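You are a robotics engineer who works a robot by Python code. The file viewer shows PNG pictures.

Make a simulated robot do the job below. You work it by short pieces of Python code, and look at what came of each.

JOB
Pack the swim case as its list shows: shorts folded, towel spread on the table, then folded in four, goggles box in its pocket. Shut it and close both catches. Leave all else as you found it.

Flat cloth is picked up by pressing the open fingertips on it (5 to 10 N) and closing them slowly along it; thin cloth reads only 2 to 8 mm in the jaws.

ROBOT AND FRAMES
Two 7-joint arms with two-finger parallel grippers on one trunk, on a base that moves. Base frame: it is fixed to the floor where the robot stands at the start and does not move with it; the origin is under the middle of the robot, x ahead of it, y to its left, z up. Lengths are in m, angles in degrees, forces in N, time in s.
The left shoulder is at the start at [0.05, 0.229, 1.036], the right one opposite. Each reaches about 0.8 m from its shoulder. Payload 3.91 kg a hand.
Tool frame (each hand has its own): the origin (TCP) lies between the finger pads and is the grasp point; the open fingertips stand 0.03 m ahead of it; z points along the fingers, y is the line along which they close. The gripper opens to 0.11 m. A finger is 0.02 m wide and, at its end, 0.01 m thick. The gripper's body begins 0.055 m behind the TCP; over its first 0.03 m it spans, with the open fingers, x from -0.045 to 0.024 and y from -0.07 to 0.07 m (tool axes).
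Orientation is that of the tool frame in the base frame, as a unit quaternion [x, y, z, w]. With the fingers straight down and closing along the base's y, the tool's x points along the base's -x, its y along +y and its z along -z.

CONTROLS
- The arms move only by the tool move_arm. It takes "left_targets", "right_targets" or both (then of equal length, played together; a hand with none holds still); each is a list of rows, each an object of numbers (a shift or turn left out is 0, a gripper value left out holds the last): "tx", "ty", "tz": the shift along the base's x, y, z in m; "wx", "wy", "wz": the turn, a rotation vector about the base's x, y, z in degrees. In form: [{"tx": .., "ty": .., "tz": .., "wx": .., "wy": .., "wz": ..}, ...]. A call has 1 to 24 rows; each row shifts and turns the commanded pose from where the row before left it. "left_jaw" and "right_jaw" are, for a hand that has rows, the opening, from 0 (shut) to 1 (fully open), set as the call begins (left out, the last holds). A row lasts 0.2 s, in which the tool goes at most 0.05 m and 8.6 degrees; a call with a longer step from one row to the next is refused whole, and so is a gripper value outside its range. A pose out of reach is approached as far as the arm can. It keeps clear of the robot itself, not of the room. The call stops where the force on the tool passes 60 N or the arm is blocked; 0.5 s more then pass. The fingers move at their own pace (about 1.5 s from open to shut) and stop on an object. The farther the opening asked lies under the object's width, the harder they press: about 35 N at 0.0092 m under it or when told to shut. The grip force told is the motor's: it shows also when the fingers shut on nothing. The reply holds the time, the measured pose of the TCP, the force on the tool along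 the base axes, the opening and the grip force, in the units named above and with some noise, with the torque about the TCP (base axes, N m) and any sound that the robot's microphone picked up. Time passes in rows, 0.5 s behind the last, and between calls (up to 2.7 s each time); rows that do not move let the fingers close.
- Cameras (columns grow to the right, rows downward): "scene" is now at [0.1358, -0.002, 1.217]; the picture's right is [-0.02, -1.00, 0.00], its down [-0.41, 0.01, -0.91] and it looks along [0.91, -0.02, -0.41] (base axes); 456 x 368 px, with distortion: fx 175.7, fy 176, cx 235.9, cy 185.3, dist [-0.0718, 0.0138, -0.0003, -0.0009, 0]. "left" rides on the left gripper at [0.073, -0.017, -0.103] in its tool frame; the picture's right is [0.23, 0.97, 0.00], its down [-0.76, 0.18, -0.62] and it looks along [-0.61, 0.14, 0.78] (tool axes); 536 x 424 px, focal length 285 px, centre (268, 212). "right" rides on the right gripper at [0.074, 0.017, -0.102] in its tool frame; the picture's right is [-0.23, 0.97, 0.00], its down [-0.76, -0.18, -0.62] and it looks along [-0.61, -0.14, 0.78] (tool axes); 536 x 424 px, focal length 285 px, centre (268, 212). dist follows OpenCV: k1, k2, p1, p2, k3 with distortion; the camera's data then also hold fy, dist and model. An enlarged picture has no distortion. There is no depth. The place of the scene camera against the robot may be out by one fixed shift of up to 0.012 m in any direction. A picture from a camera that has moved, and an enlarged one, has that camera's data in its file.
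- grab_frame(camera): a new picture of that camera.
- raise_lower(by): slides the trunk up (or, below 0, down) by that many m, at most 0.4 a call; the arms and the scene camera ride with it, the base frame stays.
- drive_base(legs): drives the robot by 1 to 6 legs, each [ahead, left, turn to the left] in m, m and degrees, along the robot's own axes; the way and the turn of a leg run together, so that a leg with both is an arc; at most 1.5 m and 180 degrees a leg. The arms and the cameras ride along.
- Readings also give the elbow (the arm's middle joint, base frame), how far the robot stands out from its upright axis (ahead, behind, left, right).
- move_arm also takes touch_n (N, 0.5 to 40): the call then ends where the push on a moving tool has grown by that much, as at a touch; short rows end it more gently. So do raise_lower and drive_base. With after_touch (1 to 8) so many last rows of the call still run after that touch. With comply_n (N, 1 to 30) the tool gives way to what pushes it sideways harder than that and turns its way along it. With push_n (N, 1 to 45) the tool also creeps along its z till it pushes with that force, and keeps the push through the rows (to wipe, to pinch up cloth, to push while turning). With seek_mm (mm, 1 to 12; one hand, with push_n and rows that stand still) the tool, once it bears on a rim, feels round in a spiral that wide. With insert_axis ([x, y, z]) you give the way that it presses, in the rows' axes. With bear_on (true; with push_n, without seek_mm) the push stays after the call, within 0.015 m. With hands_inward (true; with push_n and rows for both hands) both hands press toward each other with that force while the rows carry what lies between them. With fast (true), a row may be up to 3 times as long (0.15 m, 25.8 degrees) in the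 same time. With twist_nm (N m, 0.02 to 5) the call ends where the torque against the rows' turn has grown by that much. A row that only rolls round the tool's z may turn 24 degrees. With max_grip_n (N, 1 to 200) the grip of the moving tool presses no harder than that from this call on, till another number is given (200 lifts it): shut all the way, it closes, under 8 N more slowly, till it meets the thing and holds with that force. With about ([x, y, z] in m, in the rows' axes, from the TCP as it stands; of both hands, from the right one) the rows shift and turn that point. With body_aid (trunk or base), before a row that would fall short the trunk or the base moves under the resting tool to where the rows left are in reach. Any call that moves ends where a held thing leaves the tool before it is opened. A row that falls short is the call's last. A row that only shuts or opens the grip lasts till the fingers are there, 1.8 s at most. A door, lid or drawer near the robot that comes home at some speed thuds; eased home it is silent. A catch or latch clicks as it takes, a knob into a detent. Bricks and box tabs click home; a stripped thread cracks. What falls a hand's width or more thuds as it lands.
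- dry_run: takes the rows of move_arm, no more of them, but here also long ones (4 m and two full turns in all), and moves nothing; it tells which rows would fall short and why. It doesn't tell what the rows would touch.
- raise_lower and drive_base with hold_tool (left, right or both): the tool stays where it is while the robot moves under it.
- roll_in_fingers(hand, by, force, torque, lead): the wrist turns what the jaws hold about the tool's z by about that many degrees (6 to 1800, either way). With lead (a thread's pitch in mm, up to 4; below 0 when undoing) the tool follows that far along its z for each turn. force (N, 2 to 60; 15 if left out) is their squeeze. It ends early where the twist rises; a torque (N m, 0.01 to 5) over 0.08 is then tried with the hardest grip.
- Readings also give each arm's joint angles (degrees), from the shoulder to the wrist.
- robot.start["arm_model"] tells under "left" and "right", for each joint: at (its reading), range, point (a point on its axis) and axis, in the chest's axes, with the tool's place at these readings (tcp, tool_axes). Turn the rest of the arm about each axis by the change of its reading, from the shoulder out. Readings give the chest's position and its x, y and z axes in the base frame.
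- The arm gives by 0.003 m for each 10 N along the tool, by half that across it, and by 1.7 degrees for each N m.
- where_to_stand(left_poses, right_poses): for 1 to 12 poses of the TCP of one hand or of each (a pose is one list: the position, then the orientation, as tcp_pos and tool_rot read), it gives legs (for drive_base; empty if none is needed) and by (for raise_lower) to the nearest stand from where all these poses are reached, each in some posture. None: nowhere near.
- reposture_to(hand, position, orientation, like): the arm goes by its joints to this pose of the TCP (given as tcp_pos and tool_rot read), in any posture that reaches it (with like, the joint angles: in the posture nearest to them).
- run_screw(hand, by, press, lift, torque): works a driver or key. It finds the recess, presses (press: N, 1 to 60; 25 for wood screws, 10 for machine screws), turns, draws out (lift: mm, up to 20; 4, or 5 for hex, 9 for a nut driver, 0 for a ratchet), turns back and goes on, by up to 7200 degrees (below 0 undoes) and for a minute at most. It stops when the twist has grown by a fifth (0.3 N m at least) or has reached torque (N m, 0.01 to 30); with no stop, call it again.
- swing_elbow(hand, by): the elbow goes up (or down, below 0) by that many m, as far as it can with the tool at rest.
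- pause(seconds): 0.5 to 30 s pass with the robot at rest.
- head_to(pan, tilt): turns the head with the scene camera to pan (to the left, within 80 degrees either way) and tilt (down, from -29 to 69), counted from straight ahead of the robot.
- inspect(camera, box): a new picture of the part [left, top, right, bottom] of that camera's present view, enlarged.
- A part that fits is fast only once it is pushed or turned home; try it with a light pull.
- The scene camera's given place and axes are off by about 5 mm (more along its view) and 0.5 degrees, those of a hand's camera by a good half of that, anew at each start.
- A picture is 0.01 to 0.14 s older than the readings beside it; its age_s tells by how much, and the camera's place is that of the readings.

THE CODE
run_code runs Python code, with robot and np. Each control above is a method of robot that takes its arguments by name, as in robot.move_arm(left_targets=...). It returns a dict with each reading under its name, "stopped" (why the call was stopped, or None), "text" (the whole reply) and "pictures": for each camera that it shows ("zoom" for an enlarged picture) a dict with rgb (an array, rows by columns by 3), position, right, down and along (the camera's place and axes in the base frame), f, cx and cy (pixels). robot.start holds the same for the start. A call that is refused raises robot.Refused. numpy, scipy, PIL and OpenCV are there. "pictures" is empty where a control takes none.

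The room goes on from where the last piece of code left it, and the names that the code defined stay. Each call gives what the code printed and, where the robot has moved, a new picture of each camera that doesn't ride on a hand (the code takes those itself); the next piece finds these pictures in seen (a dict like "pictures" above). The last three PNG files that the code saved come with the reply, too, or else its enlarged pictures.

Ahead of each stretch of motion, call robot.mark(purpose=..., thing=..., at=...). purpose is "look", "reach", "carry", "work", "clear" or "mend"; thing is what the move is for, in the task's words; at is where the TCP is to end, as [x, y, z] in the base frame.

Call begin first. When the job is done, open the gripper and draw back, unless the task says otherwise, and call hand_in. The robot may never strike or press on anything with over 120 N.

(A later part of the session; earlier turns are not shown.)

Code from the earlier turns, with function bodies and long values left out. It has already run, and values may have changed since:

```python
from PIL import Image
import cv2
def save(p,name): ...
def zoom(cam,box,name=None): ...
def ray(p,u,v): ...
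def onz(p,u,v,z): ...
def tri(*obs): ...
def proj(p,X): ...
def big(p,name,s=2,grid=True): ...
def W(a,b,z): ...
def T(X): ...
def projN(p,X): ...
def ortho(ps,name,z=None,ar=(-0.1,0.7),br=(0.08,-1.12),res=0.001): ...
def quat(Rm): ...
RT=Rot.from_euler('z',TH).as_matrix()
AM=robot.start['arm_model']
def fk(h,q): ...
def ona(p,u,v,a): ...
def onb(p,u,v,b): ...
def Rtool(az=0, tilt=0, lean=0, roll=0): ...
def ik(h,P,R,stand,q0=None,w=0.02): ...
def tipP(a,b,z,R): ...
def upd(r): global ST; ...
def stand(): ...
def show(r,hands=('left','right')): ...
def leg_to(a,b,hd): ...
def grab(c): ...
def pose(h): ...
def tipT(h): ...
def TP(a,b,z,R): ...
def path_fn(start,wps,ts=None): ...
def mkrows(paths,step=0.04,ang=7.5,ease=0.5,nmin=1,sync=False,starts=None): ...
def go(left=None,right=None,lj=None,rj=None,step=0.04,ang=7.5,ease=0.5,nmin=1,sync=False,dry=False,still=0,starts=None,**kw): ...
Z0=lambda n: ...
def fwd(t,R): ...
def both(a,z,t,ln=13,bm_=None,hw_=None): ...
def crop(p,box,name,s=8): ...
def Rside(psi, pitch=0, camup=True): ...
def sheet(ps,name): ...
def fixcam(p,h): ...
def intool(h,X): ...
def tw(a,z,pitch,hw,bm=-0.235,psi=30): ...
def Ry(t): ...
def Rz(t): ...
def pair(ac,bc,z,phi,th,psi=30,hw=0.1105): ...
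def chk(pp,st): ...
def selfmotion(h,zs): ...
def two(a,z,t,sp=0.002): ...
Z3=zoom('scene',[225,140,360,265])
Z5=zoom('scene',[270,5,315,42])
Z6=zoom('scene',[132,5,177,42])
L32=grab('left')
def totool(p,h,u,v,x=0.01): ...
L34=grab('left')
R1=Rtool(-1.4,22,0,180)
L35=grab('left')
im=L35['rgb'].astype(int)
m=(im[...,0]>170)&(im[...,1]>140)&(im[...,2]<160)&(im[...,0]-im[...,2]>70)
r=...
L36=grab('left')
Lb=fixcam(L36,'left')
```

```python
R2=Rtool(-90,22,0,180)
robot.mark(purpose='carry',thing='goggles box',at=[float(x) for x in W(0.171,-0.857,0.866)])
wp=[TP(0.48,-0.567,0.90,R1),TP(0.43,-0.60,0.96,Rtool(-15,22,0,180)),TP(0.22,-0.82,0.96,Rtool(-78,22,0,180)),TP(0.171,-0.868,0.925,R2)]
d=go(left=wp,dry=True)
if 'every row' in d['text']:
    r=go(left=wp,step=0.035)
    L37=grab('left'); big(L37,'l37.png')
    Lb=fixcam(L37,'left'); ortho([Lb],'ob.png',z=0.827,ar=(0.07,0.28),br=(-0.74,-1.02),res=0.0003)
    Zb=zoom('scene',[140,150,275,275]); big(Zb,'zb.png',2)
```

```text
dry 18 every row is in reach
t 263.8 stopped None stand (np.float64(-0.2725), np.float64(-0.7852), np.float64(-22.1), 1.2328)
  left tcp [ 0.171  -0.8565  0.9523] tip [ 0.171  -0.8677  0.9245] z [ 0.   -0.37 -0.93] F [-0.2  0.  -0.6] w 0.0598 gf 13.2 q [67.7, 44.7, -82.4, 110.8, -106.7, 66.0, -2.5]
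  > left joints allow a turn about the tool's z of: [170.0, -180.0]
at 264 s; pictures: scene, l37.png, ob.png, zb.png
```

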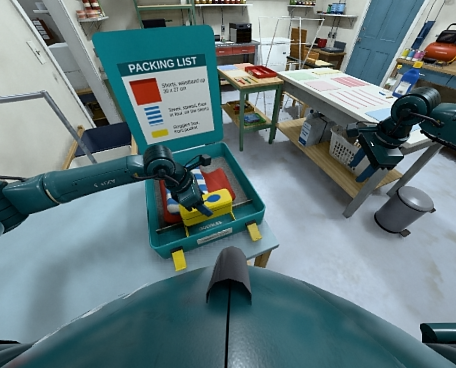

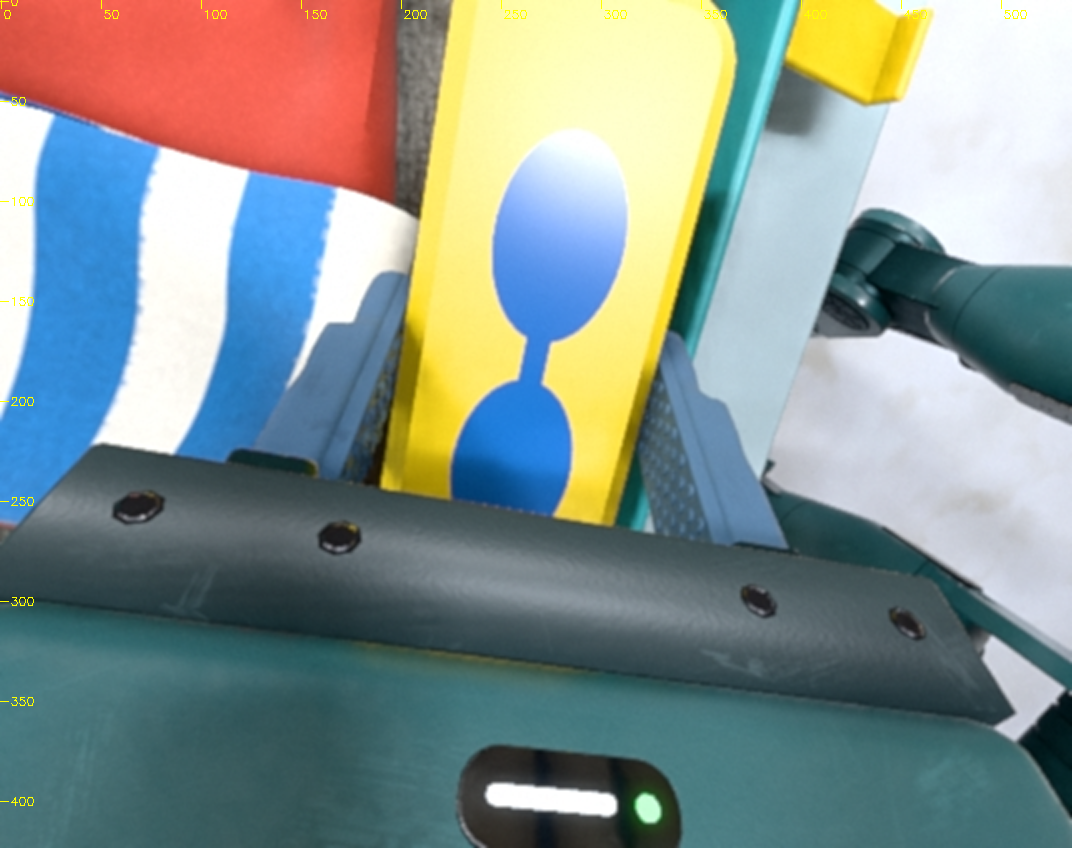

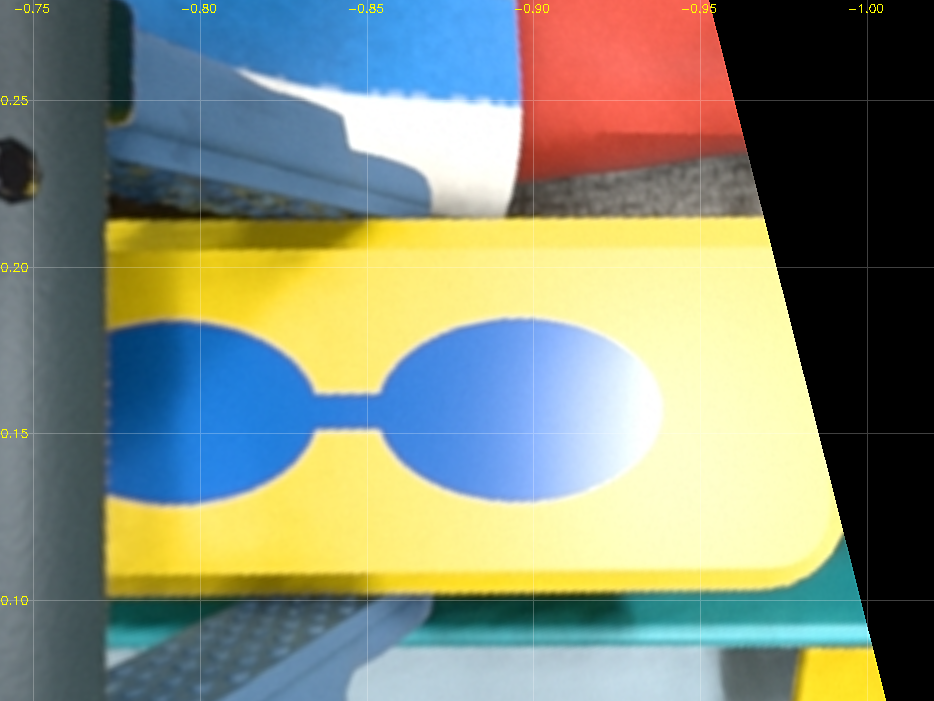

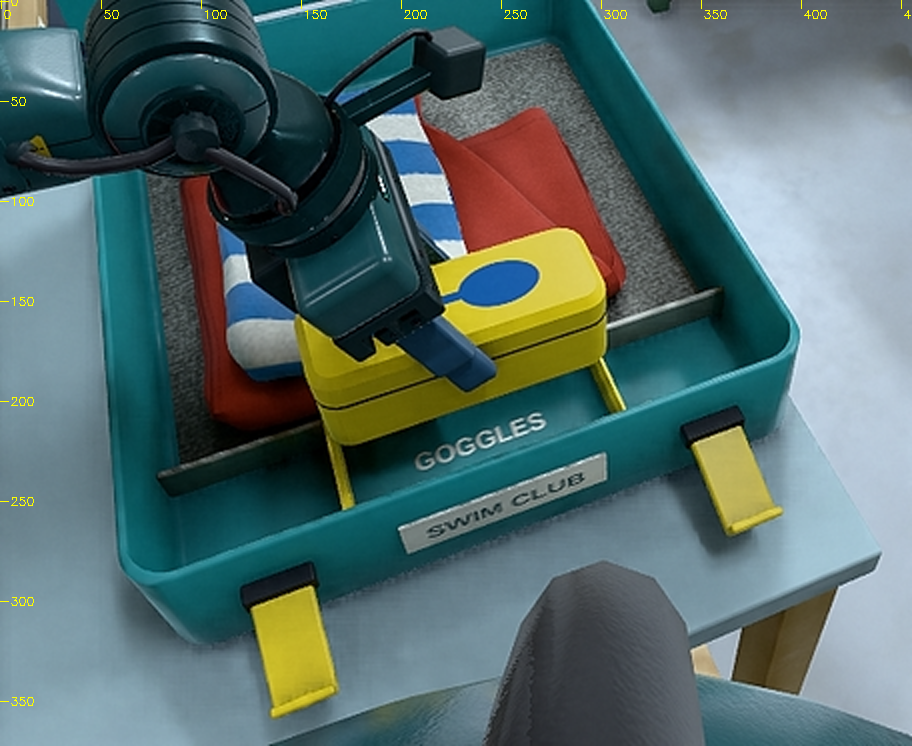

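```python
def overlay(p,polys,name,s=2):
    im=cv2.resize(p['rgb'],None,fx=s,fy=s,interpolation=cv2.INTER_CUBIC).copy()
    for pts,col in polys:
        u,v=projN(p,np.array([W(*x) for x in pts])[None])
        q=np.stack([(u[0]+.5)*s,(v[0]+.5)*s],1).round().astype(np.int32)
        cv2.polylines(im,[q],True,col,1)
    Image.fromarray(im).save(name)
def rect(a0,a1,b0,b1,z): return [(a0,b0,z),(a1,b0,z),(a1,b1,z),(a0,b1,z)]
Zc=zoom('scene',[175,180,245,245])
da,db=0.007,-0.006
overlay(Zc,[(rect(0.141+da,0.201+da,-0.7845+db,-0.9445+db,0.8925),(255,0,0)),(rect(0.134+da,0.208+da,-0.776+db,-0.953+db,0.827),(255,0,255)),(rect(0.141+da,0.201+da,-0.7845+db,-0.9445+db,0.9405),(255,0,0))],'ov.png')
```

```text
at 264 s; pictures: ov.png
```

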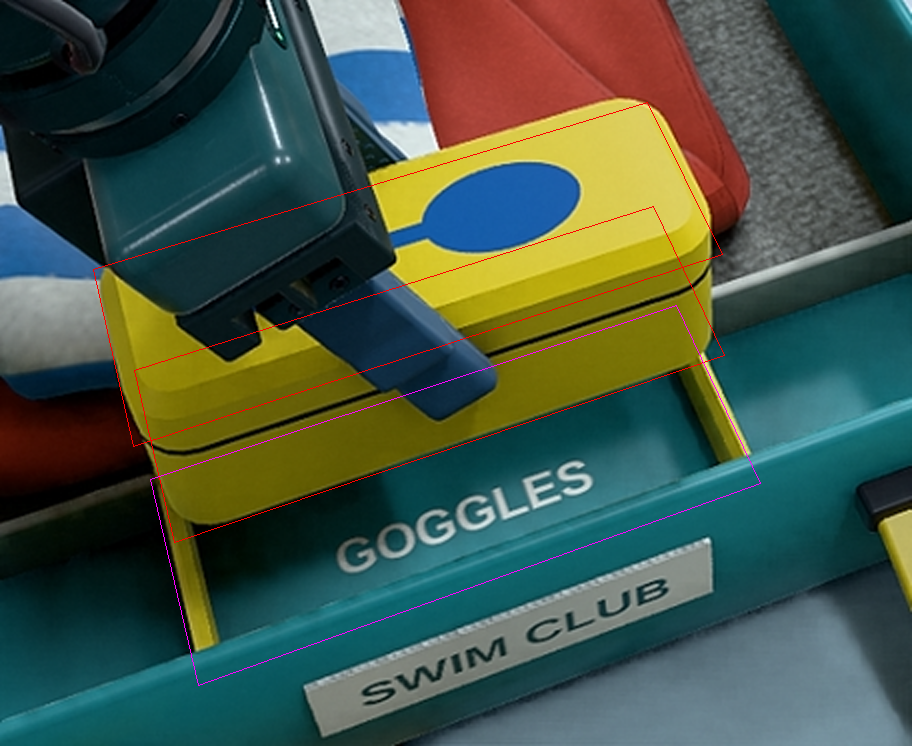

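```python
r=go(left=[TP(0.171,-0.868,0.832,R2)],step=0.012,touch_n=4)
Zc=zoom('scene',[175,180,245,245]); big(Zc,'zc.png',2)
L38=grab('left'); big(L38,'l38.png')
```

```text
t 268.3 stopped stopped in row 10 (left hand): the force on the tool changed by as much as was asked; the commanded pose now lies on the row's line, as far along as the tool got stand (np.float64(-0.2725), np.float64(-0.7852), np.float64(-22.1), 1.2327)
  left tcp [ 0.1717 -0.8564  0.8657] tip [ 0.1719 -0.8676  0.8379] z [ 0.01 -0.37 -0.93] F [ 0.2 -0.  -0.5] w 0.0595 gf 14.1 q [59.0, 41.9, -86.1, 102.8, -114.6, 57.0, -6.0]
  > left joints allow a turn about the tool's z of: [170.0, -220.0]
  > stopped in row 10 (left hand): the force on the tool changed by as much as was asked; the commanded pose now lies on the row's line, as far along as the tool got
at 268 s; pictures: scene, zc.png, l38.png
```

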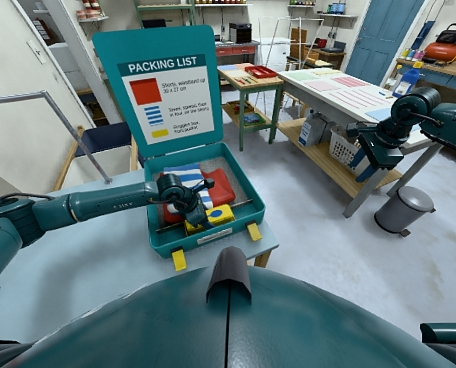

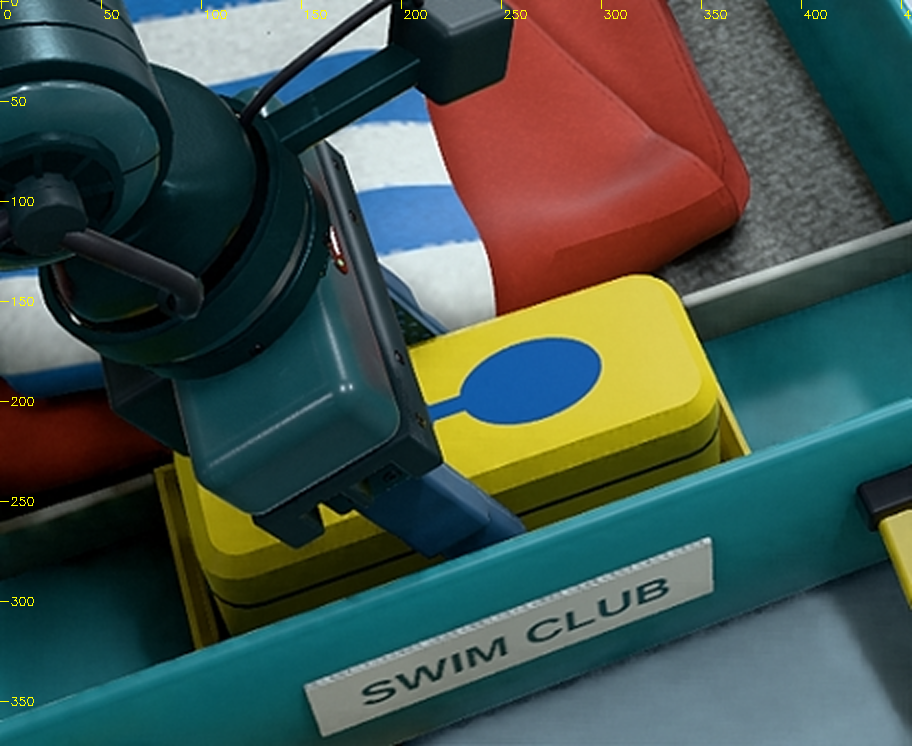

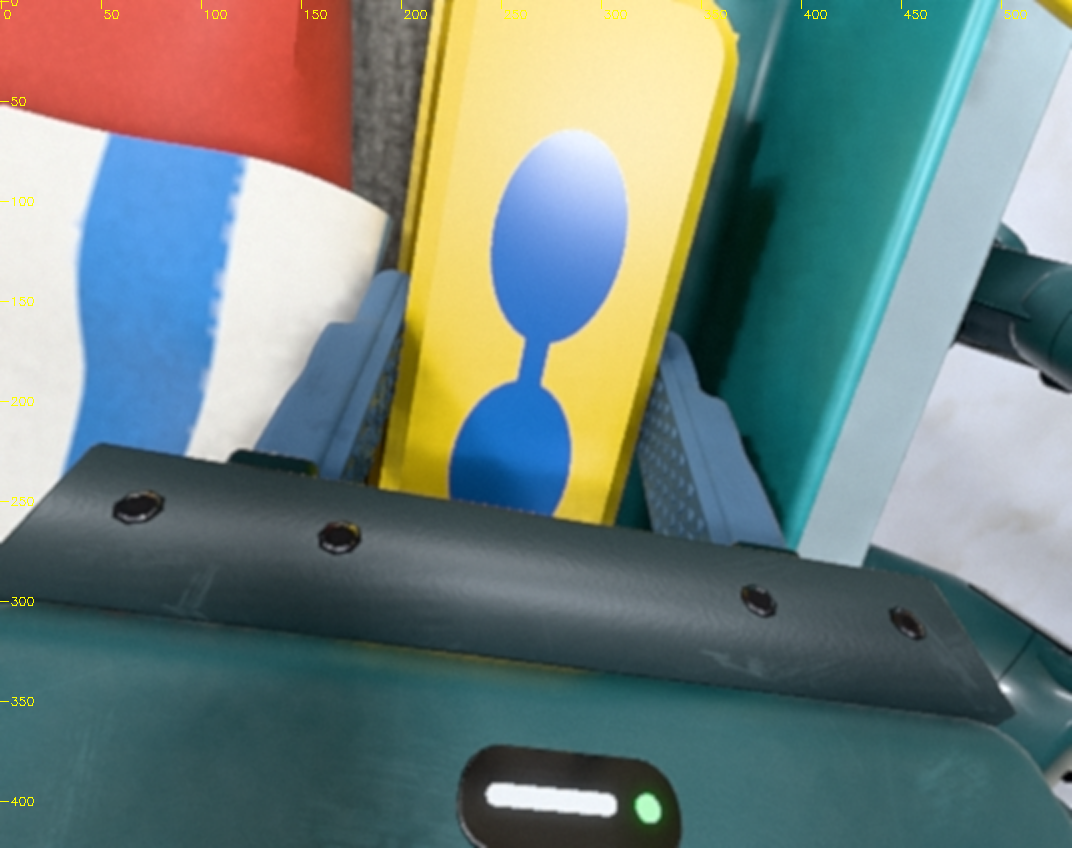

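```python
robot.mark(purpose='clear',thing='goggles box',at=[float(x) for x in W(0.171,-0.85,0.98)])
r=show(robot.move_arm(left_targets=[{'tx':0.0}],left_jaw=0.071/0.11),['left'])
r=go(left=[TP(0.171,-0.862,0.95,R2)],step=0.035)
L39=grab('left'); big(L39,'l39.png')
print(AM['left']['range'],AM['right']['range'])
Hh=np.array([0.548,0.891]);RP=0.461
def tabpt(th,rp=RP): return Hh+rp*np.array([-np.cos(np.radians(th)),np.sin(np.radians(th))])
def lidpose(th,tilt,roll,b=-0.864,ahead=0.008):
    R=Rtool(0,tilt,0,roll);p=tabpt(th);z=RT.T@R[:,2]
    return TP(p[0]+ahead*z[0],b,p[1]+ahead*z[2],R)
for st in ((-0.272,-0.865,-22,1.232),(-0.272,-0.93,-22,1.232),(-0.272,-0.865,-22,1.28)):
  for roll,q in ((180,[100,25,-95,60,-150,50,80]),(180,[80,25,-60,60,0,-40,-90]),(0,[100,25,-95,60,-150,50,-100]),(0,[80,25,-60,60,0,-40,90])):
    print(st,roll)
    for th,tilt in ((99,88),(75,75),(50,62),(25,48),(0,35)):
        P,R=lidpose(th,tilt,roll);q,e,ea,el,wr=ik('left',P,R,st,q);print('   ',th,q,e,ea,el)
```

```text
t 268.8 stopped None stand (np.float64(-0.2724), np.float64(-0.7851), np.float64(-22.1), 1.2328)
  left tcp [ 0.1719 -0.8565  0.8659] tip [ 0.1721 -0.8677  0.8381] z [ 0.01 -0.37 -0.93] F [ 0.4 -0.1  0.6] w 0.0707 gf 0.0 q [59.1, 41.9, -86.1, 102.8, -114.5, 57.0, -6.1]
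  > left joints allow a turn about the tool's z of: [170.0, -220.0]
t 270.2 stopped None stand (np.float64(-0.2724), np.float64(-0.7851), np.float64(-22.1), 1.2328)
  left tcp [ 0.1706 -0.8508  0.9778] tip [ 0.1706 -0.862   0.95  ] z [ 0.   -0.37 -0.93] F [0.2 0.6 0.4] w 0.0707 gf 0.1 q [68.7, 46.1, -79.3, 113.0, -104.3, 69.3, -2.8]
  > left joints allow a turn about the tool's z of: [170.0, -180.0]
[[-66.0, 170.0], [-23.0, 147.0], [-147.0, 147.0], [2.0, 144.0], [-164.0, 164.0], [-115.0, 115.0], [-172.0, 172.0]] [[-66.0, 170.0], [-23.0, 147.0], [-147.0, 147.0], [2.0, 144.0], [-164.0, 164.0], [-115.0, 115.0], [-172.0, 172.0]]
(-0.272, -0.865, -22, 1.232) 180
    99 [ 104.   20.  -98.   35. -155.   39.   73.] 0.0 0.0 [0.34 0.32 0.07]
    75 [ 116.   41.  -97.   95. -142.   79.   78.] 0.0 0.0 [0.27 0.42 0.11]
    50 [ 117.   43.  -94.  128. -126.  104.   99.] 0.0 0.0 [0.27 0.42 0.11]
    25 [ 103.   29. -102.  141. -120.  112.  131.] 0.0103 2.6 [0.32 0.36 0.06]
    0 [  80.   26. -123.  134. -146.   98.  141.] 0.0 0.0 [ 0.33  0.35 -0.06]
(-0.272, -0.865, -22, 1.232) 180
    99 [  95.   19.  -66.   35.    7.  -41. -121.] 0.0 0.0 [0.35 0.31 0.03]
    75 [  93.   38.  -64.   95.   22.  -89. -118.] 0.0 0.0 [0.31 0.4  0.02]
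    50 [ 104.   42.  -80.  128.   47. -112.  -88.] 0.0 0.0 [0.29 0.42 0.06]
    25 [ 117.   25. -113.  141.   66. -100.  -43.] 0.0102 2.6 [0.31 0.34 0.13]
    0 [  89.   19. -132.  134.   39.  -92.  -30.] 0.0 0.0 [ 0.35  0.32 -0.02]
(-0.272, -0.865, -22, 1.232) 0
    99 [ 104.   20.  -98.   35. -155.   39. -107.] 0.0 0.0 [0.34 0.32 0.07]
    75 [ 116.   41.  -97.   95. -142.   79. -102.] 0.0 0.0 [0.27 0.42 0.11]
    50 [ 117.   43.  -94.  128. -126.  104.  -81.] 0.0 0.0 [0.27 0.42 0.11]
    25 [ 103.   29. -101.  141. -120.  112.  -49.] 0.0103 2.6 [0.32 0.36 0.06]
    0 [  80.   26. -122.  134. -147.   99.  -40.] 0.0 0.0 [ 0.33  0.35 -0.06]
(-0.272, -0.865, -22, 1.232) 0
    99 [ 95.  19. -66.  35.   7. -41.  59.] 0.0 0.0 [0.35 0.31 0.03]
    75 [ 93.  38. -64.  95.  22. -89.  62.] 0.0 0.0 [0.31 0.4  0.02]
    50 [ 104.   42.  -80.  128.   47. -112.   92.] 0.0 0.0 [0.29 0.42 0.06]
    25 [ 117.   25. -113.  141.   66. -100.  137.] 0.0102 2.6 [0.31 0.34 0.13]
    0 [  90.   19. -132.  134.   39.  -92.  150.] 0.0 0.0 [ 0.35  0.32 -0.02]
(-0.272, -0.93, -22, 1.232) 180
    99 [ 105.   32.  -98.   47. -156.   39.   72.] 0.0 0.0 [0.32 0.37 0.07]
    75 [ 117.   52.  -96.  101. -142.   77.   74.] 0.0 0.0 [0.23 0.46 0.09]
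    50 [ 119.   57.  -94.  136. -126.  101.   93.] 0.0 0.0 [0.21 0.48 0.09]
    25 [ 103.   38. -101.  141. -116.  112.  124.] 0.0397 10.4 [0.3  0.4  0.06]
    0 [  69.   43. -119.  141. -160.  101.  130.] 0.0048 0.7 [ 0.27  0.43 -0.09]
(-0.272, -0.93, -22, 1.232) 180
    99 [  93.   30.  -67.   47.   12.  -42. -123.] 0.0 0.0 [0.33 0.37 0.02]
    75 [  94.   50.  -65.  101.   28.  -85. -119.] 0.0 0.0 [0.26 0.45 0.02]
    50 [  95.   55.  -68.  136.   46. -112.  -97.] 0.0 0.0 [0.24 0.47 0.02]
    25 [ 152.    8. -144.  141.   81.  -60.  -40.] 0.0397 10.4 [0.21 0.26 0.26]
    0 [  94.   24. -144.  141.   31.  -88.  -25.] 0.0048 0.7 [0.34 0.35 0.01]
(-0.272, -0.93, -22, 1.232) 0
    99 [ 105.   32.  -98.   47. -156.   39. -108.] 0.0 0.0 [0.32 0.37 0.07]
    75 [ 117.   52.  -96.  101. -142.   77. -106.] 0.0 0.0 [0.23 0.46 0.09]
    50 [ 119.   57.  -94.  136. -126.  101.  -87.] 0.0 0.0 [0.21 0.48 0.09]
    25 [ 103.   38. -101.  141. -116.  112.  -56.] 0.0397 10.4 [0.3  0.41 0.06]
    0 [  69.   43. -119.  141. -160.  101.  -50.] 0.0048 0.7 [ 0.27  0.43 -0.09]
(-0.272, -0.93, -22, 1.232) 0
    99 [ 93.  30. -67.  47.  12. -42.  57.] 0.0 0.0 [0.33 0.37 0.02]
    75 [ 94.  50. -65. 101.  28. -85.  61.] 0.0 0.0 [0.26 0.45 0.02]
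    50 [  95.   55.  -68.  136.   46. -112.   83.] 0.0 0.0 [0.24 0.47 0.02]
    25 [ 152.    8. -144.  141.   81.  -60.  140.] 0.0396 10.4 [0.21 0.26 0.26]
    0 [  94.   24. -144.  141.   31.  -88.  155.] 0.0048 0.7 [0.34 0.35 0.01]
(-0.272, -0.865, -22, 1.28) 180
    99 [ 101.   22. -101.   41. -161.   40.   83.] 0.0 0.0 [0.34 0.33 0.05]
    75 [ 113.   42. -100.   99. -147.   79.   84.] 0.0 0.0 [0.27 0.42 0.09]
    50 [ 112.   43.  -98.  131. -133.  104.  104.] 0.0 0.0 [0.28 0.42 0.09]
    25 [  95.   28. -108.  141. -132.  112.  133.] 0.0074 1.8 [0.33 0.36 0.02]
    0 [  73.   25. -125.  127. -154.   95.  140.] 0.0 0.0 [ 0.32  0.35 -0.09]
(-0.272, -0.865, -22, 1.28) 180
    99 [  90.   21.  -68.   41.    2.  -42. -114.] 0.0 0.0 [0.35 0.32 0.01]
    75 [  87.   40.  -66.   99.   19.  -88. -114.] 0.0 0.0 [ 0.3   0.41 -0.  ]
    50 [  96.   43.  -82.  131.   39. -112.  -85.] 0.0 0.0 [0.29 0.42 0.03]
    25 [ 104.   25. -115.  141.   53. -106.  -41.] 0.0073 1.7 [0.33 0.34 0.06]
    0 [  79.   20. -132.  127.   30.  -92.  -33.] 0.0 0.0 [ 0.34  0.32 -0.07]
(-0.272, -0.865, -22, 1.28) 0
    99 [ 101.   22. -101.   41. -161.   40.  -97.] 0.0 0.0 [0.34 0.33 0.05]
    75 [ 113.   42. -100.   99. -147.   79.  -96.] 0.0 0.0 [0.27 0.42 0.09]
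    50 [ 112.   43.  -98.  131. -133.  104.  -76.] 0.0 0.0 [0.28 0.42 0.09]
    25 [  95.   28. -108.  141. -132.  112.  -47.] 0.0074 1.8 [0.33 0.36 0.02]
    0 [  73.   25. -125.  127. -154.   95.  -40.] 0.0 0.0 [ 0.32  0.35 -0.09]
(-0.272, -0.865, -22, 1.28) 0
    99 [ 90.  21. -68.  41.   2. -42.  66.] 0.0 0.0 [0.35 0.32 0.01]
    75 [ 87.  40. -66.  99.  19. -88.  66.] 0.0 0.0 [ 0.3   0.41 -0.  ]
    50 [  96.   43.  -82.  131.   39. -112.   95.] 0.0 0.0 [0.29 0.42 0.03]
    25 [ 104.   25. -115.  141.   53. -106.  139.] 0.0073 1.8 [0.33 0.34 0.06]
    0 [  79.   20. -132.  127.   30.  -92.  147.] 0.0 0.0 [ 0.34  0.32 -0.07]
at 270 s; pictures: scene, l39.png
```

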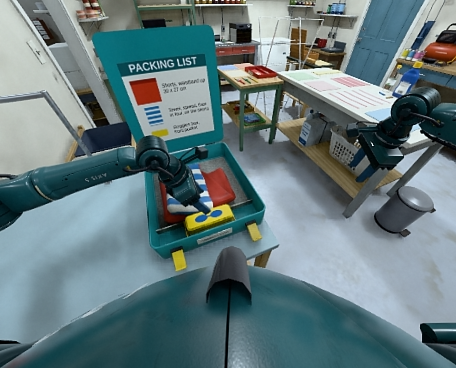

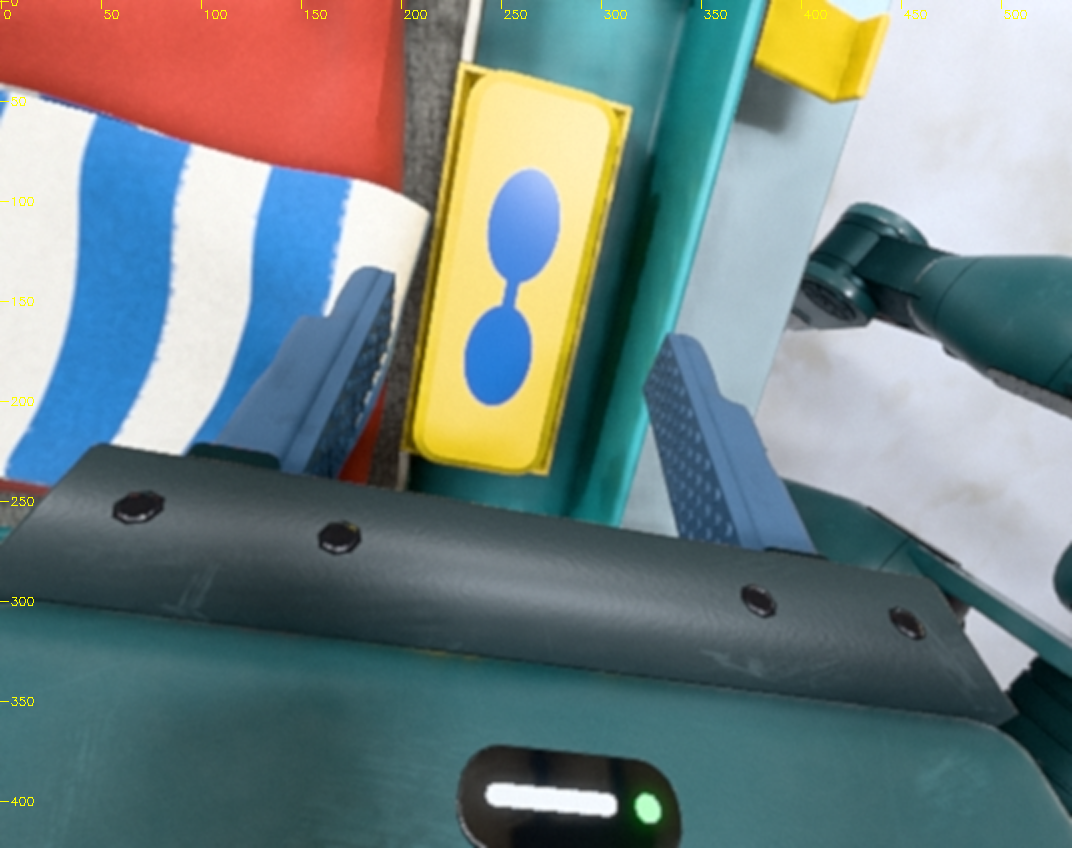

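```python
for st in ((-0.272,-0.85,-22,1.232),(-0.272,-0.83,-22,1.28),(-0.272,-0.80,-28,1.232),(-0.272,-0.88,-15,1.28)):
  for sched in (((99,88),(85,78),(70,64),(55,48),(40,33),(25,22),(12,18),(0,18)),):
    print(st);q=[100,25,-95,60,-150,50,80]
    for th,tilt in sched:
        P,R=lidpose(th,tilt,180);q,e,ea,el,wr=ik('left',P,R,st,q);print('   ',th,tilt,q,e,ea,el,wr)
Zd=zoom('scene',[85,15,235,170]); big(Zd,'zd.png',2)
```

```text
(-0.272, -0.85, -22, 1.232)
    99 88 [ 104.   16.  -98.   31. -154.   38.   72.] 0.0 0.0 [0.35 0.3  0.07] [0.64 0.24 0.12]
    85 78 [ 113.   33.  -97.   73. -145.   66.   73.] 0.0 0.0 [0.3  0.38 0.1 ] [0.54 0.2  0.16]
    70 64 [ 118.   38.  -94.   96. -129.   87.   76.] 0.0 0.0 [0.28 0.41 0.12] [0.44 0.16 0.19]
    55 48 [ 119.   40.  -90.  110. -111.  100.   86.] 0.0 0.0 [0.27 0.41 0.12] [0.37 0.14 0.18]
    40 33 [114.  40. -89. 122. -98. 102. 101.] 0.0 0.0 [0.28 0.41 0.1 ] [0.33 0.12 0.13]
    25 22 [104.  39. -93. 132. -98.  96. 114.] 0.0 0.0 [0.3  0.41 0.06] [0.3  0.11 0.05]
    12 18 [  92.   36. -102.  135. -112.   90.  122.] 0.0 0.0 [0.31 0.4  0.01] [ 0.29  0.1  -0.04]
    0 18 [  81.   33. -112.  129. -129.   85.  126.] 0.0 0.0 [ 0.32  0.38 -0.05] [ 0.28  0.1  -0.14]
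(-0.272, -0.83, -22, 1.28)
    99 88 [ 100.   15. -100.   31. -160.   39.   81.] 0.0 0.0 [0.35 0.29 0.05] [0.64 0.22 0.07]
    85 78 [ 109.   31.  -99.   75. -150.   67.   80.] 0.0 0.0 [0.31 0.37 0.09] [0.54 0.18 0.11]
    70 64 [ 113.   37.  -96.   98. -134.   86.   82.] 0.0 0.0 [0.29 0.4  0.1 ] [0.45 0.15 0.14]
    55 48 [ 113.   37.  -92.  112. -117.   98.   92.] 0.0 0.0 [0.29 0.4  0.1 ] [0.38 0.12 0.13]
    40 33 [ 107.   37.  -91.  123. -105.  100.  105.] 0.0 0.0 [0.3  0.4  0.08] [0.34 0.1  0.09]
    25 22 [  96.   35.  -96.  129. -107.   95.  116.] 0.0 0.0 [0.31 0.39 0.03] [0.31 0.09 0.  ]
    12 18 [  84.   32. -105.  129. -120.   89.  123.] 0.0 0.0 [ 0.32  0.38 -0.03] [ 0.29  0.08 -0.09]
    0 18 [  74.   28. -113.  121. -135.   82.  126.] 0.0 0.0 [ 0.32  0.36 -0.09] [ 0.28  0.08 -0.19]
(-0.272, -0.8, -28, 1.232)
    99 88 [ 104.   20.  -99.   35. -157.   44.   75.] 0.0 0.0 [0.34 0.32 0.07] [0.63 0.26 0.12]
    85 78 [ 113.   34.  -97.   74. -147.   71.   74.] 0.0 0.0 [0.3  0.39 0.1 ] [0.54 0.21 0.16]
    70 64 [ 117.   38.  -93.   95. -131.   92.   78.] 0.0 0.0 [0.28 0.4  0.12] [0.45 0.16 0.19]
    55 48 [ 117.   38.  -88.  108. -113.  105.   89.] 0.0 0.0 [0.28 0.41 0.12] [0.38 0.13 0.18]
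    40 33 [111.  38. -86. 120. -99. 107. 105.] 0.0 0.0 [0.29 0.4  0.09] [0.34 0.11 0.13]
    25 22 [100.  36. -90. 129. -99. 101. 119.] 0.0 0.0 [0.31 0.4  0.05] [0.31 0.09 0.05]
    12 18 [  89.   34.  -98.  131. -111.   94.  126.] 0.0 0.0 [ 0.32  0.38 -0.01] [ 0.3   0.09 -0.04]
    0 18 [  78.   31. -108.  126. -127.   88.  129.] 0.0 0.0 [ 0.32  0.37 -0.06] [ 0.29  0.08 -0.14]
(-0.272, -0.88, -15, 1.28)
    99 88 [  98.    5.  -99.   18. -156.   29.   75.] 0.0 0.0 [0.36 0.24 0.04] [0.65 0.19 0.07]
    85 78 [ 108.   28.  -99.   72. -148.   61.   78.] 0.0 0.0 [0.32 0.36 0.09] [0.55 0.16 0.11]
    70 64 [ 114.   35.  -96.   97. -133.   80.   80.] 0.0 0.0 [0.29 0.39 0.1 ] [0.45 0.14 0.14]
    55 48 [ 114.   38.  -93.  113. -116.   92.   88.] 0.0 0.0 [0.29 0.4  0.11] [0.38 0.12 0.13]
    40 33 [ 109.   38.  -93.  124. -105.   95.   99.] 0.0 0.0 [0.29 0.4  0.08] [0.34 0.11 0.09]
    25 22 [  99.   37.  -98.  131. -107.   91.  110.] 0.0 0.0 [0.31 0.4  0.04] [0.31 0.1  0.  ]
    12 18 [  86.   34. -107.  131. -121.   85.  117.] 0.0 0.0 [ 0.32  0.39 -0.02] [ 0.29  0.09 -0.09]
    0 18 [  75.   30. -116.  123. -137.   79.  120.] 0.0 0.0 [ 0.32  0.37 -0.08] [ 0.28  0.09 -0.19]
at 270 s; pictures: zd.png
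```

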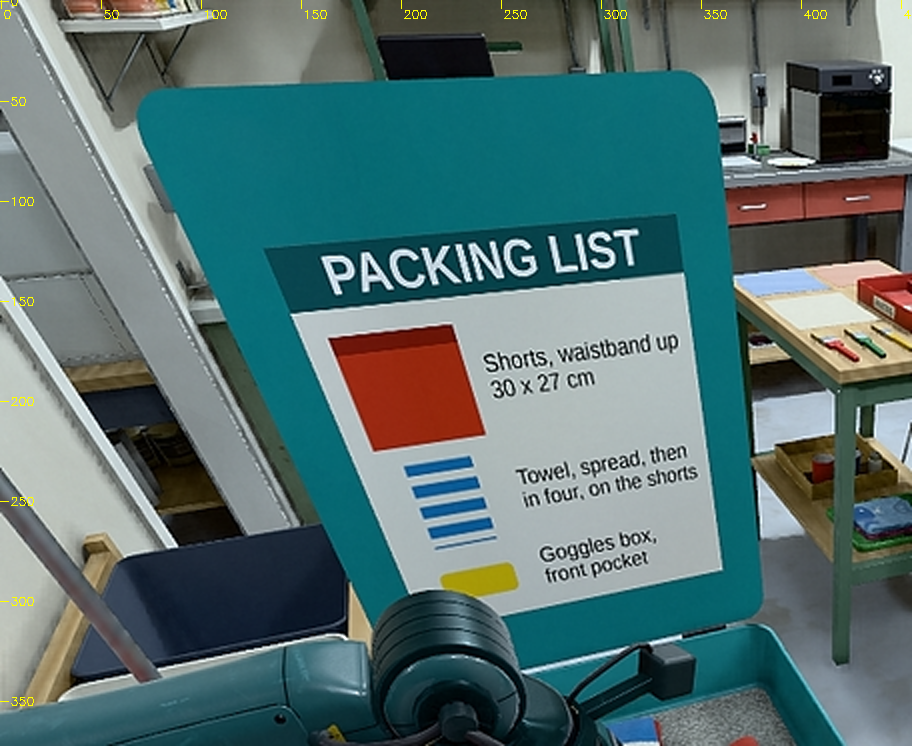

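```python
robot.mark(purpose='reach',thing='lid of the swim case',at=[float(x) for x in W(0.595,-0.864,1.348)])
r=show(robot.drive_base(legs=[leg_to(-0.272,-0.872,-22)]))
Rt=Rtool(0,85,0,180)
wp=[TP(0.33,-0.90,1.16,Rtool(-40,48,0,180)),TP(0.53,-0.866,1.35,Rt)]
d=go(left=wp,dry=True)
d2=go(left=wp+[TP(0.625,-0.866,1.345,Rt)],dry=True)
if 'every row' in d['text']:
    r=go(left=wp,lj=0.105)
    L40=grab('left'); big(L40,'l40.png')
    S33=grab('scene'); big(S33,'s33.png')
```

```text
t 271.8 stopped None stand (np.float64(-0.2722), np.float64(-0.8768), np.float64(-21.7), 1.2328)
  left tcp [ 0.1709 -0.9376  0.9775] tip [ 0.1709 -0.9487  0.9497] z [ 0.   -0.37 -0.93] F [ 0.2 -0.   0.3] w 0.0707 gf 0.0 q [68.6, 46.2, -79.3, 113.0, -104.3, 69.2, -2.8]
  right tcp [ 0.0378 -1.3863  1.0599] tip [ 0.0426 -1.3881  1.0303] z [ 0.16 -0.06 -0.99] F [ 0.   0.  -0.3] w 0.0455 gf 0.0 q [84.6, 67.3, -80.6, 101.5, -96.7, 86.4, -56.3]
dry 19 every row is in reach
dry 22 every row is in reach
t 276.1 stopped None stand (np.float64(-0.2722), np.float64(-0.8771), np.float64(-21.7), 1.2322)
  left tcp [ 0.5006 -0.866   1.3527] tip [ 0.5305 -0.8659  1.3501] z [ 1.    0.   -0.09] F [0.3 1.2 1.2] w 0.1046 gf 0.0 q [97.6, 36.1, -76.5, 75.5, -163.7, 66.1, 66.4]
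  > left joints allow a turn about the tool's z of: [270.0, -100.0]
at 276 s; pictures: scene, l40.png, s33.png
```

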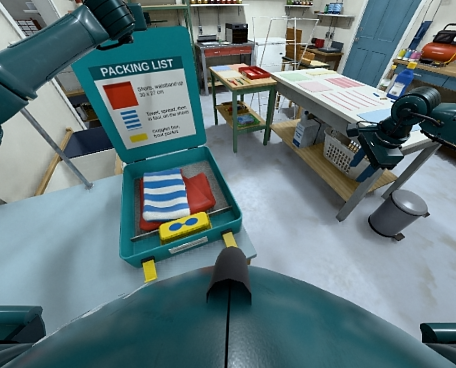

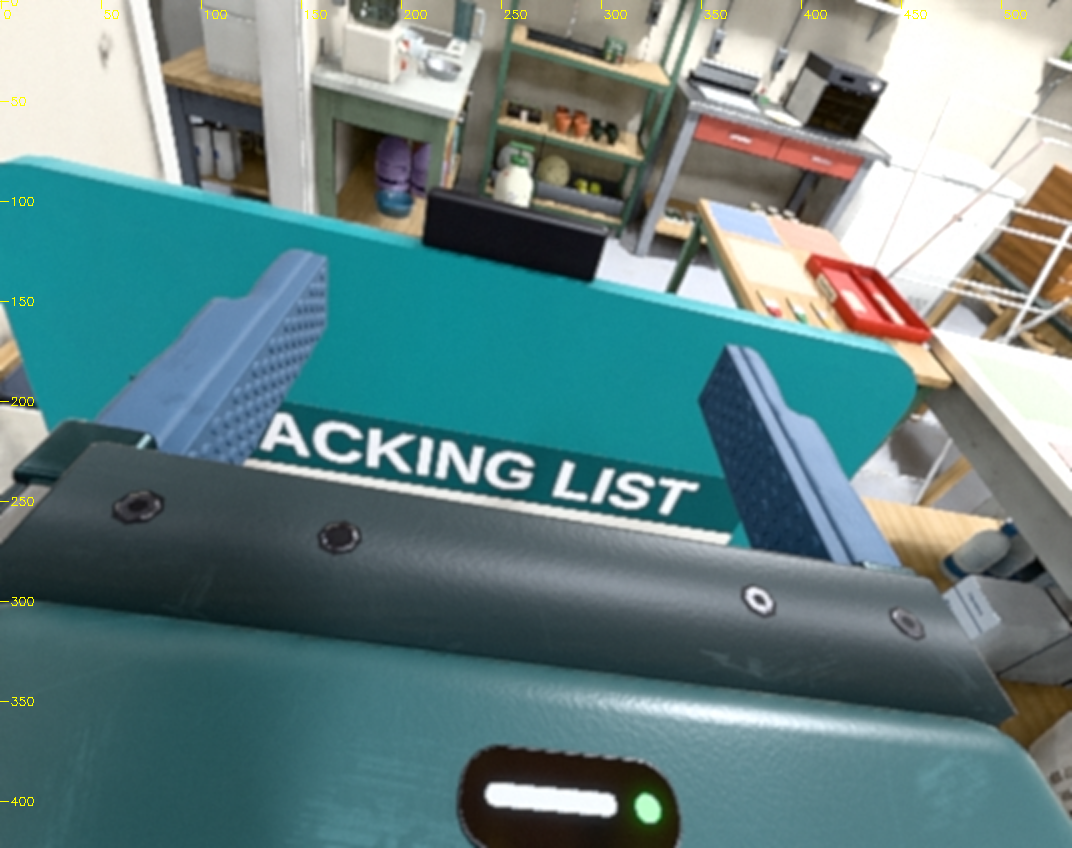

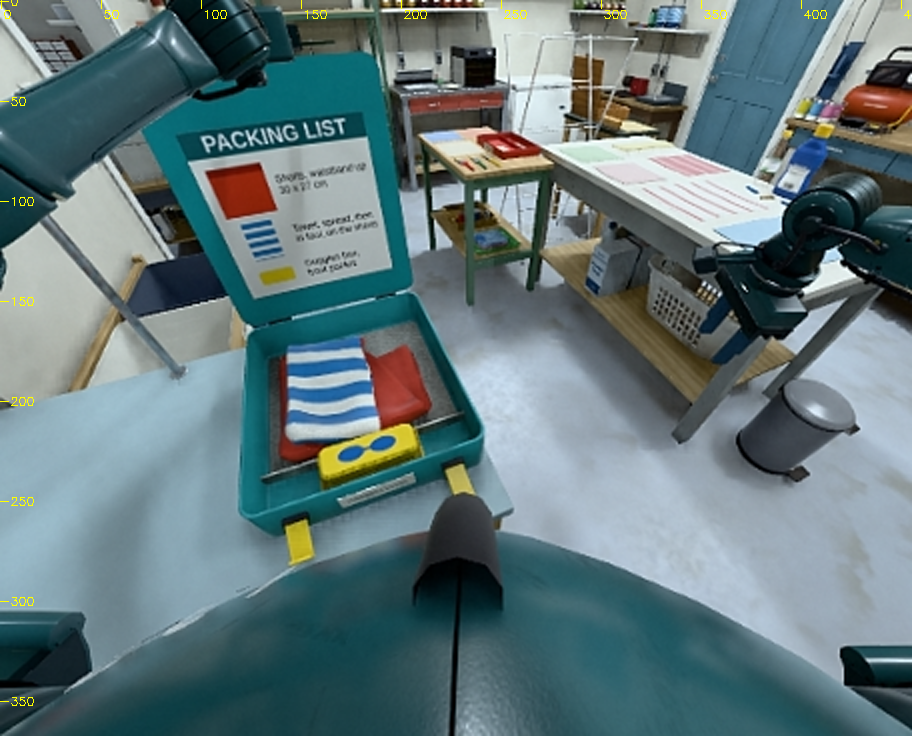

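```python
Ze=zoom('left',[195,70,325,170]); big(Ze,'ze.png',2)
Zg=zoom('scene',[110,125,220,190]); big(Zg,'zg.png',2)
Zh=zoom('scene',[105,140,260,290]); big(Zh,'zh.png',2)
```

```text
at 276 s; pictures: ze.png, zg.png, zh.png
```

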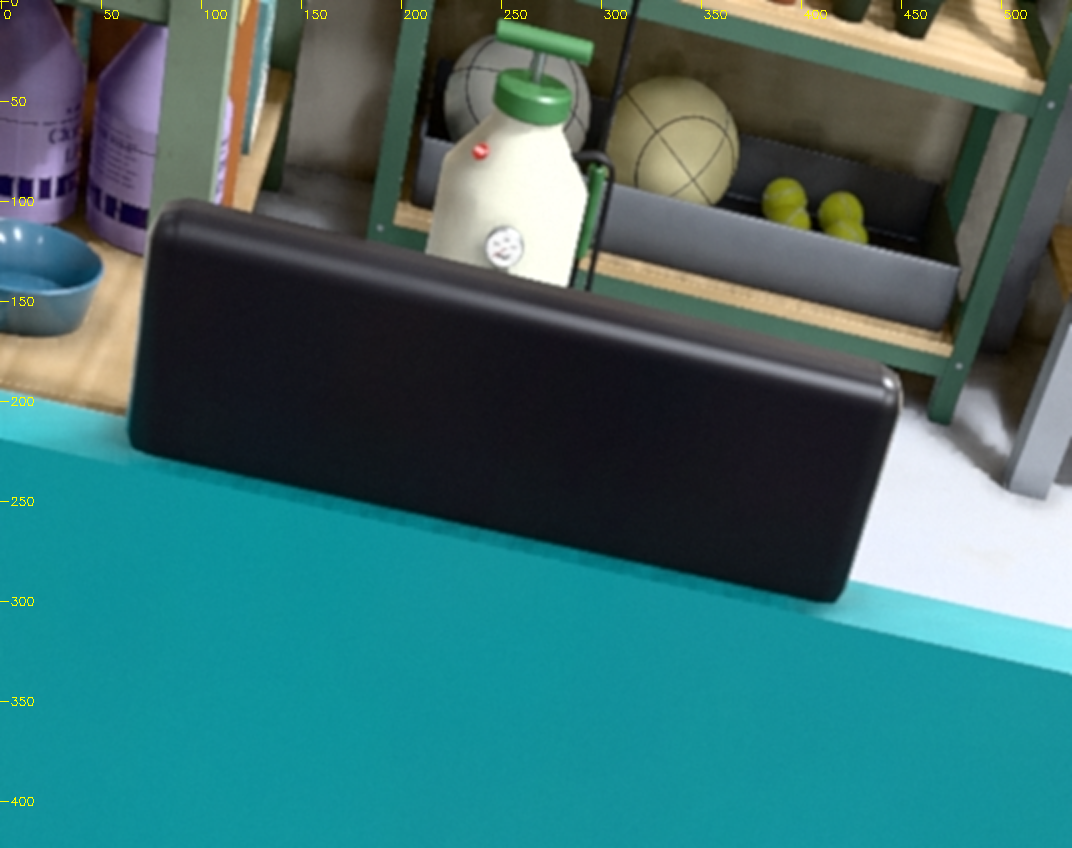

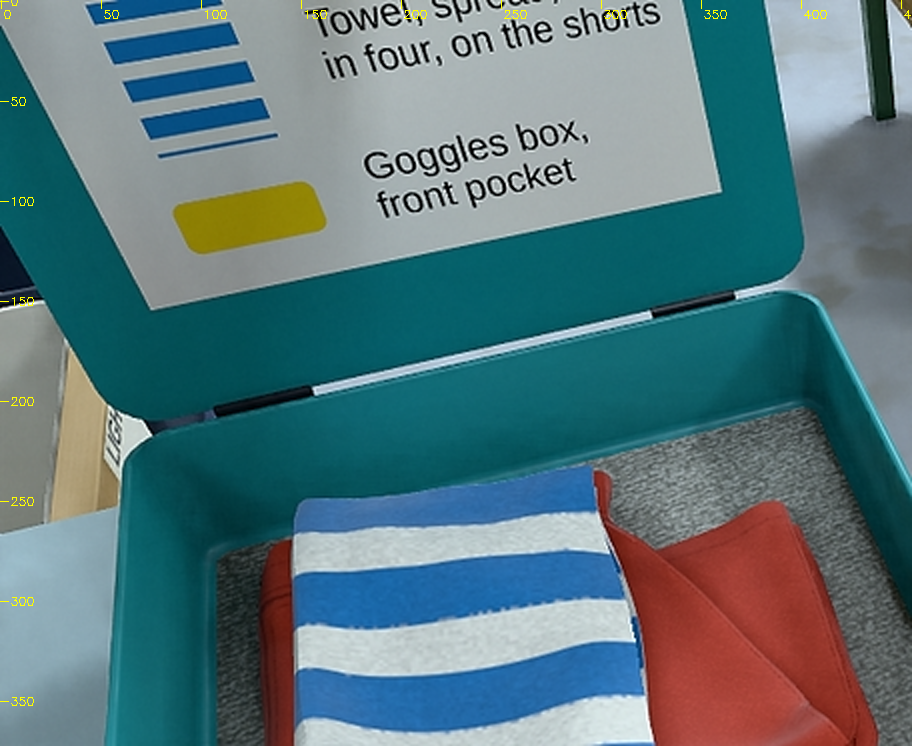

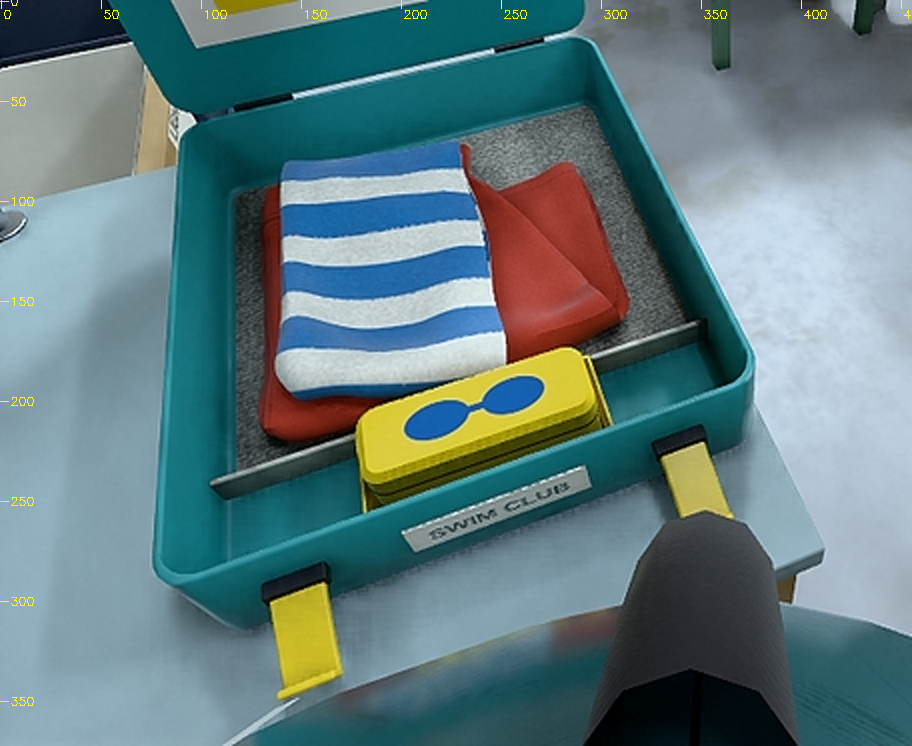

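```python
Zef=fixcam(Ze,'left')
for nm,a,b,c in (('TL',(80,108),(125,130),(116,148)),('TR',(449,192),(311,129),(319,144)),('BL',(64,222),(114,208),(136,231)),('BR',(420,301),(300,207),(338,223))):
    X,e=tri((Zef,*a),(Z5,*b),(Z6,*c));print(nm,T(X).round(4),e)
for a in (0.605,0.615,0.625,0.635):
    p=[ona(Zef,u,v,a) for u,v in ((66,200),(428,280),(80,112),(447,196),(30,224),(30,198))]
    print(a,'w',round(p[0][1]-p[1][1],4),round(p[2][1]-p[3][1],4),[x.round(4)[1:] for x in p])
L32f=fixcam(L32,'left');L40f=fixcam(L40,'left')
X,e=tri((L32f,485,87),(Zg,107,206),(Z3,82,19));print('hinge L end',T(X).round(4),e)
X,e=tri((Zg,107,206),(Z3,82,19));print('hinge L end scene',T(X).round(4),e)
X,e=tri((Zg,367,147),(Z3,253,18));print('hinge R end scene',T(X).round(4),e)
L34f=fixcam(L34,'left')
X,e=tri((L32f,485,87),(L34f,522,160));print('hinge L end left',T(X).round(4),e)
for z in (0.88,0.885,0.89):print(z,T(onz(L32f,485,87,z)).round(4))
```

```text
TL [ 0.5974 -0.8322  1.3534] [0.0041, 0.0009, 0.005]
TR [ 0.6044 -0.8989  1.3524] [0.0065, 0.0019, 0.0052]
BL [ 0.5964 -0.8314  1.3332] [0.0041, 0.0005, 0.0044]
BR [ 0.6002 -0.8992  1.3324] [0.0065, 0.002, 0.0049]
0.605 w 0.0676 0.0651 [array([-0.8263,  1.3339]), array([-0.8939,  1.3339]), array([-0.8273,  1.3503]), array([-0.8924,  1.3504]), array([-0.8203,  1.3278]), array([-0.82  ,  1.3328])]
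0.615 w 0.071 0.0683 [array([-0.8251,  1.3289]), array([-0.8961,  1.3288]), array([-0.8261,  1.346 ]), array([-0.8945,  1.3461]), array([-0.8188,  1.3224]), array([-0.8185,  1.3277])]
0.625 w 0.0744 0.0716 [array([-0.8239,  1.3238]), array([-0.8982,  1.3237]), array([-0.8249,  1.3417]), array([-0.8965,  1.3418]), array([-0.8173,  1.317 ]), array([-0.8169,  1.3225])]
0.635 w 0.0777 0.0748 [array([-0.8227,  1.3187]), array([-0.9004,  1.3186]), array([-0.8238,  1.3375]), array([-0.8986,  1.3376]), array([-0.8157,  1.3116]), array([-0.8154,  1.3174])]
hinge L end [ 0.5535 -0.7239  0.8867] [0.0114, 0.0055, 0.0062]
hinge L end scene [ 0.5616 -0.7268  0.8867] [0.0011, 0.0011]
hinge R end scene [ 0.569  -1.0186  0.8829] [0.0011, 0.0011]
hinge L end left [ 0.5486 -0.721   0.8731] [0.0012, 0.0012]
0.88 [ 0.5475 -0.7167  0.88  ]
0.885 [ 0.5461 -0.7127  0.885 ]
0.89 [ 0.5446 -0.7088  0.89  ]
at 276 s; pictures: none, as the robot has not moved
```

```python
r=go(left=[TP(0.59,-0.8608,1.343,Rt)],step=0.03)
L41=grab('left'); Zi=zoom('left',[180,80,350,215]); big(Zi,'zi.png',2)
```

```text
t 277.1 stopped None stand (np.float64(-0.2722), np.float64(-0.8771), np.float64(-21.7), 1.2331)
  left tcp [ 0.5598 -0.8606  1.345 ] tip [ 0.5897 -0.8606  1.3425] z [ 1.   -0.   -0.08] F [0.3 0.6 1. ] w 0.1046 gf 0.1 q [101.2, 30.5, -85.4, 56.7, -159.9, 52.0, 68.7]
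  > left joints allow a turn about the tool's z of: [270.0, -110.0]
at 277 s; pictures: scene, zi.png
```

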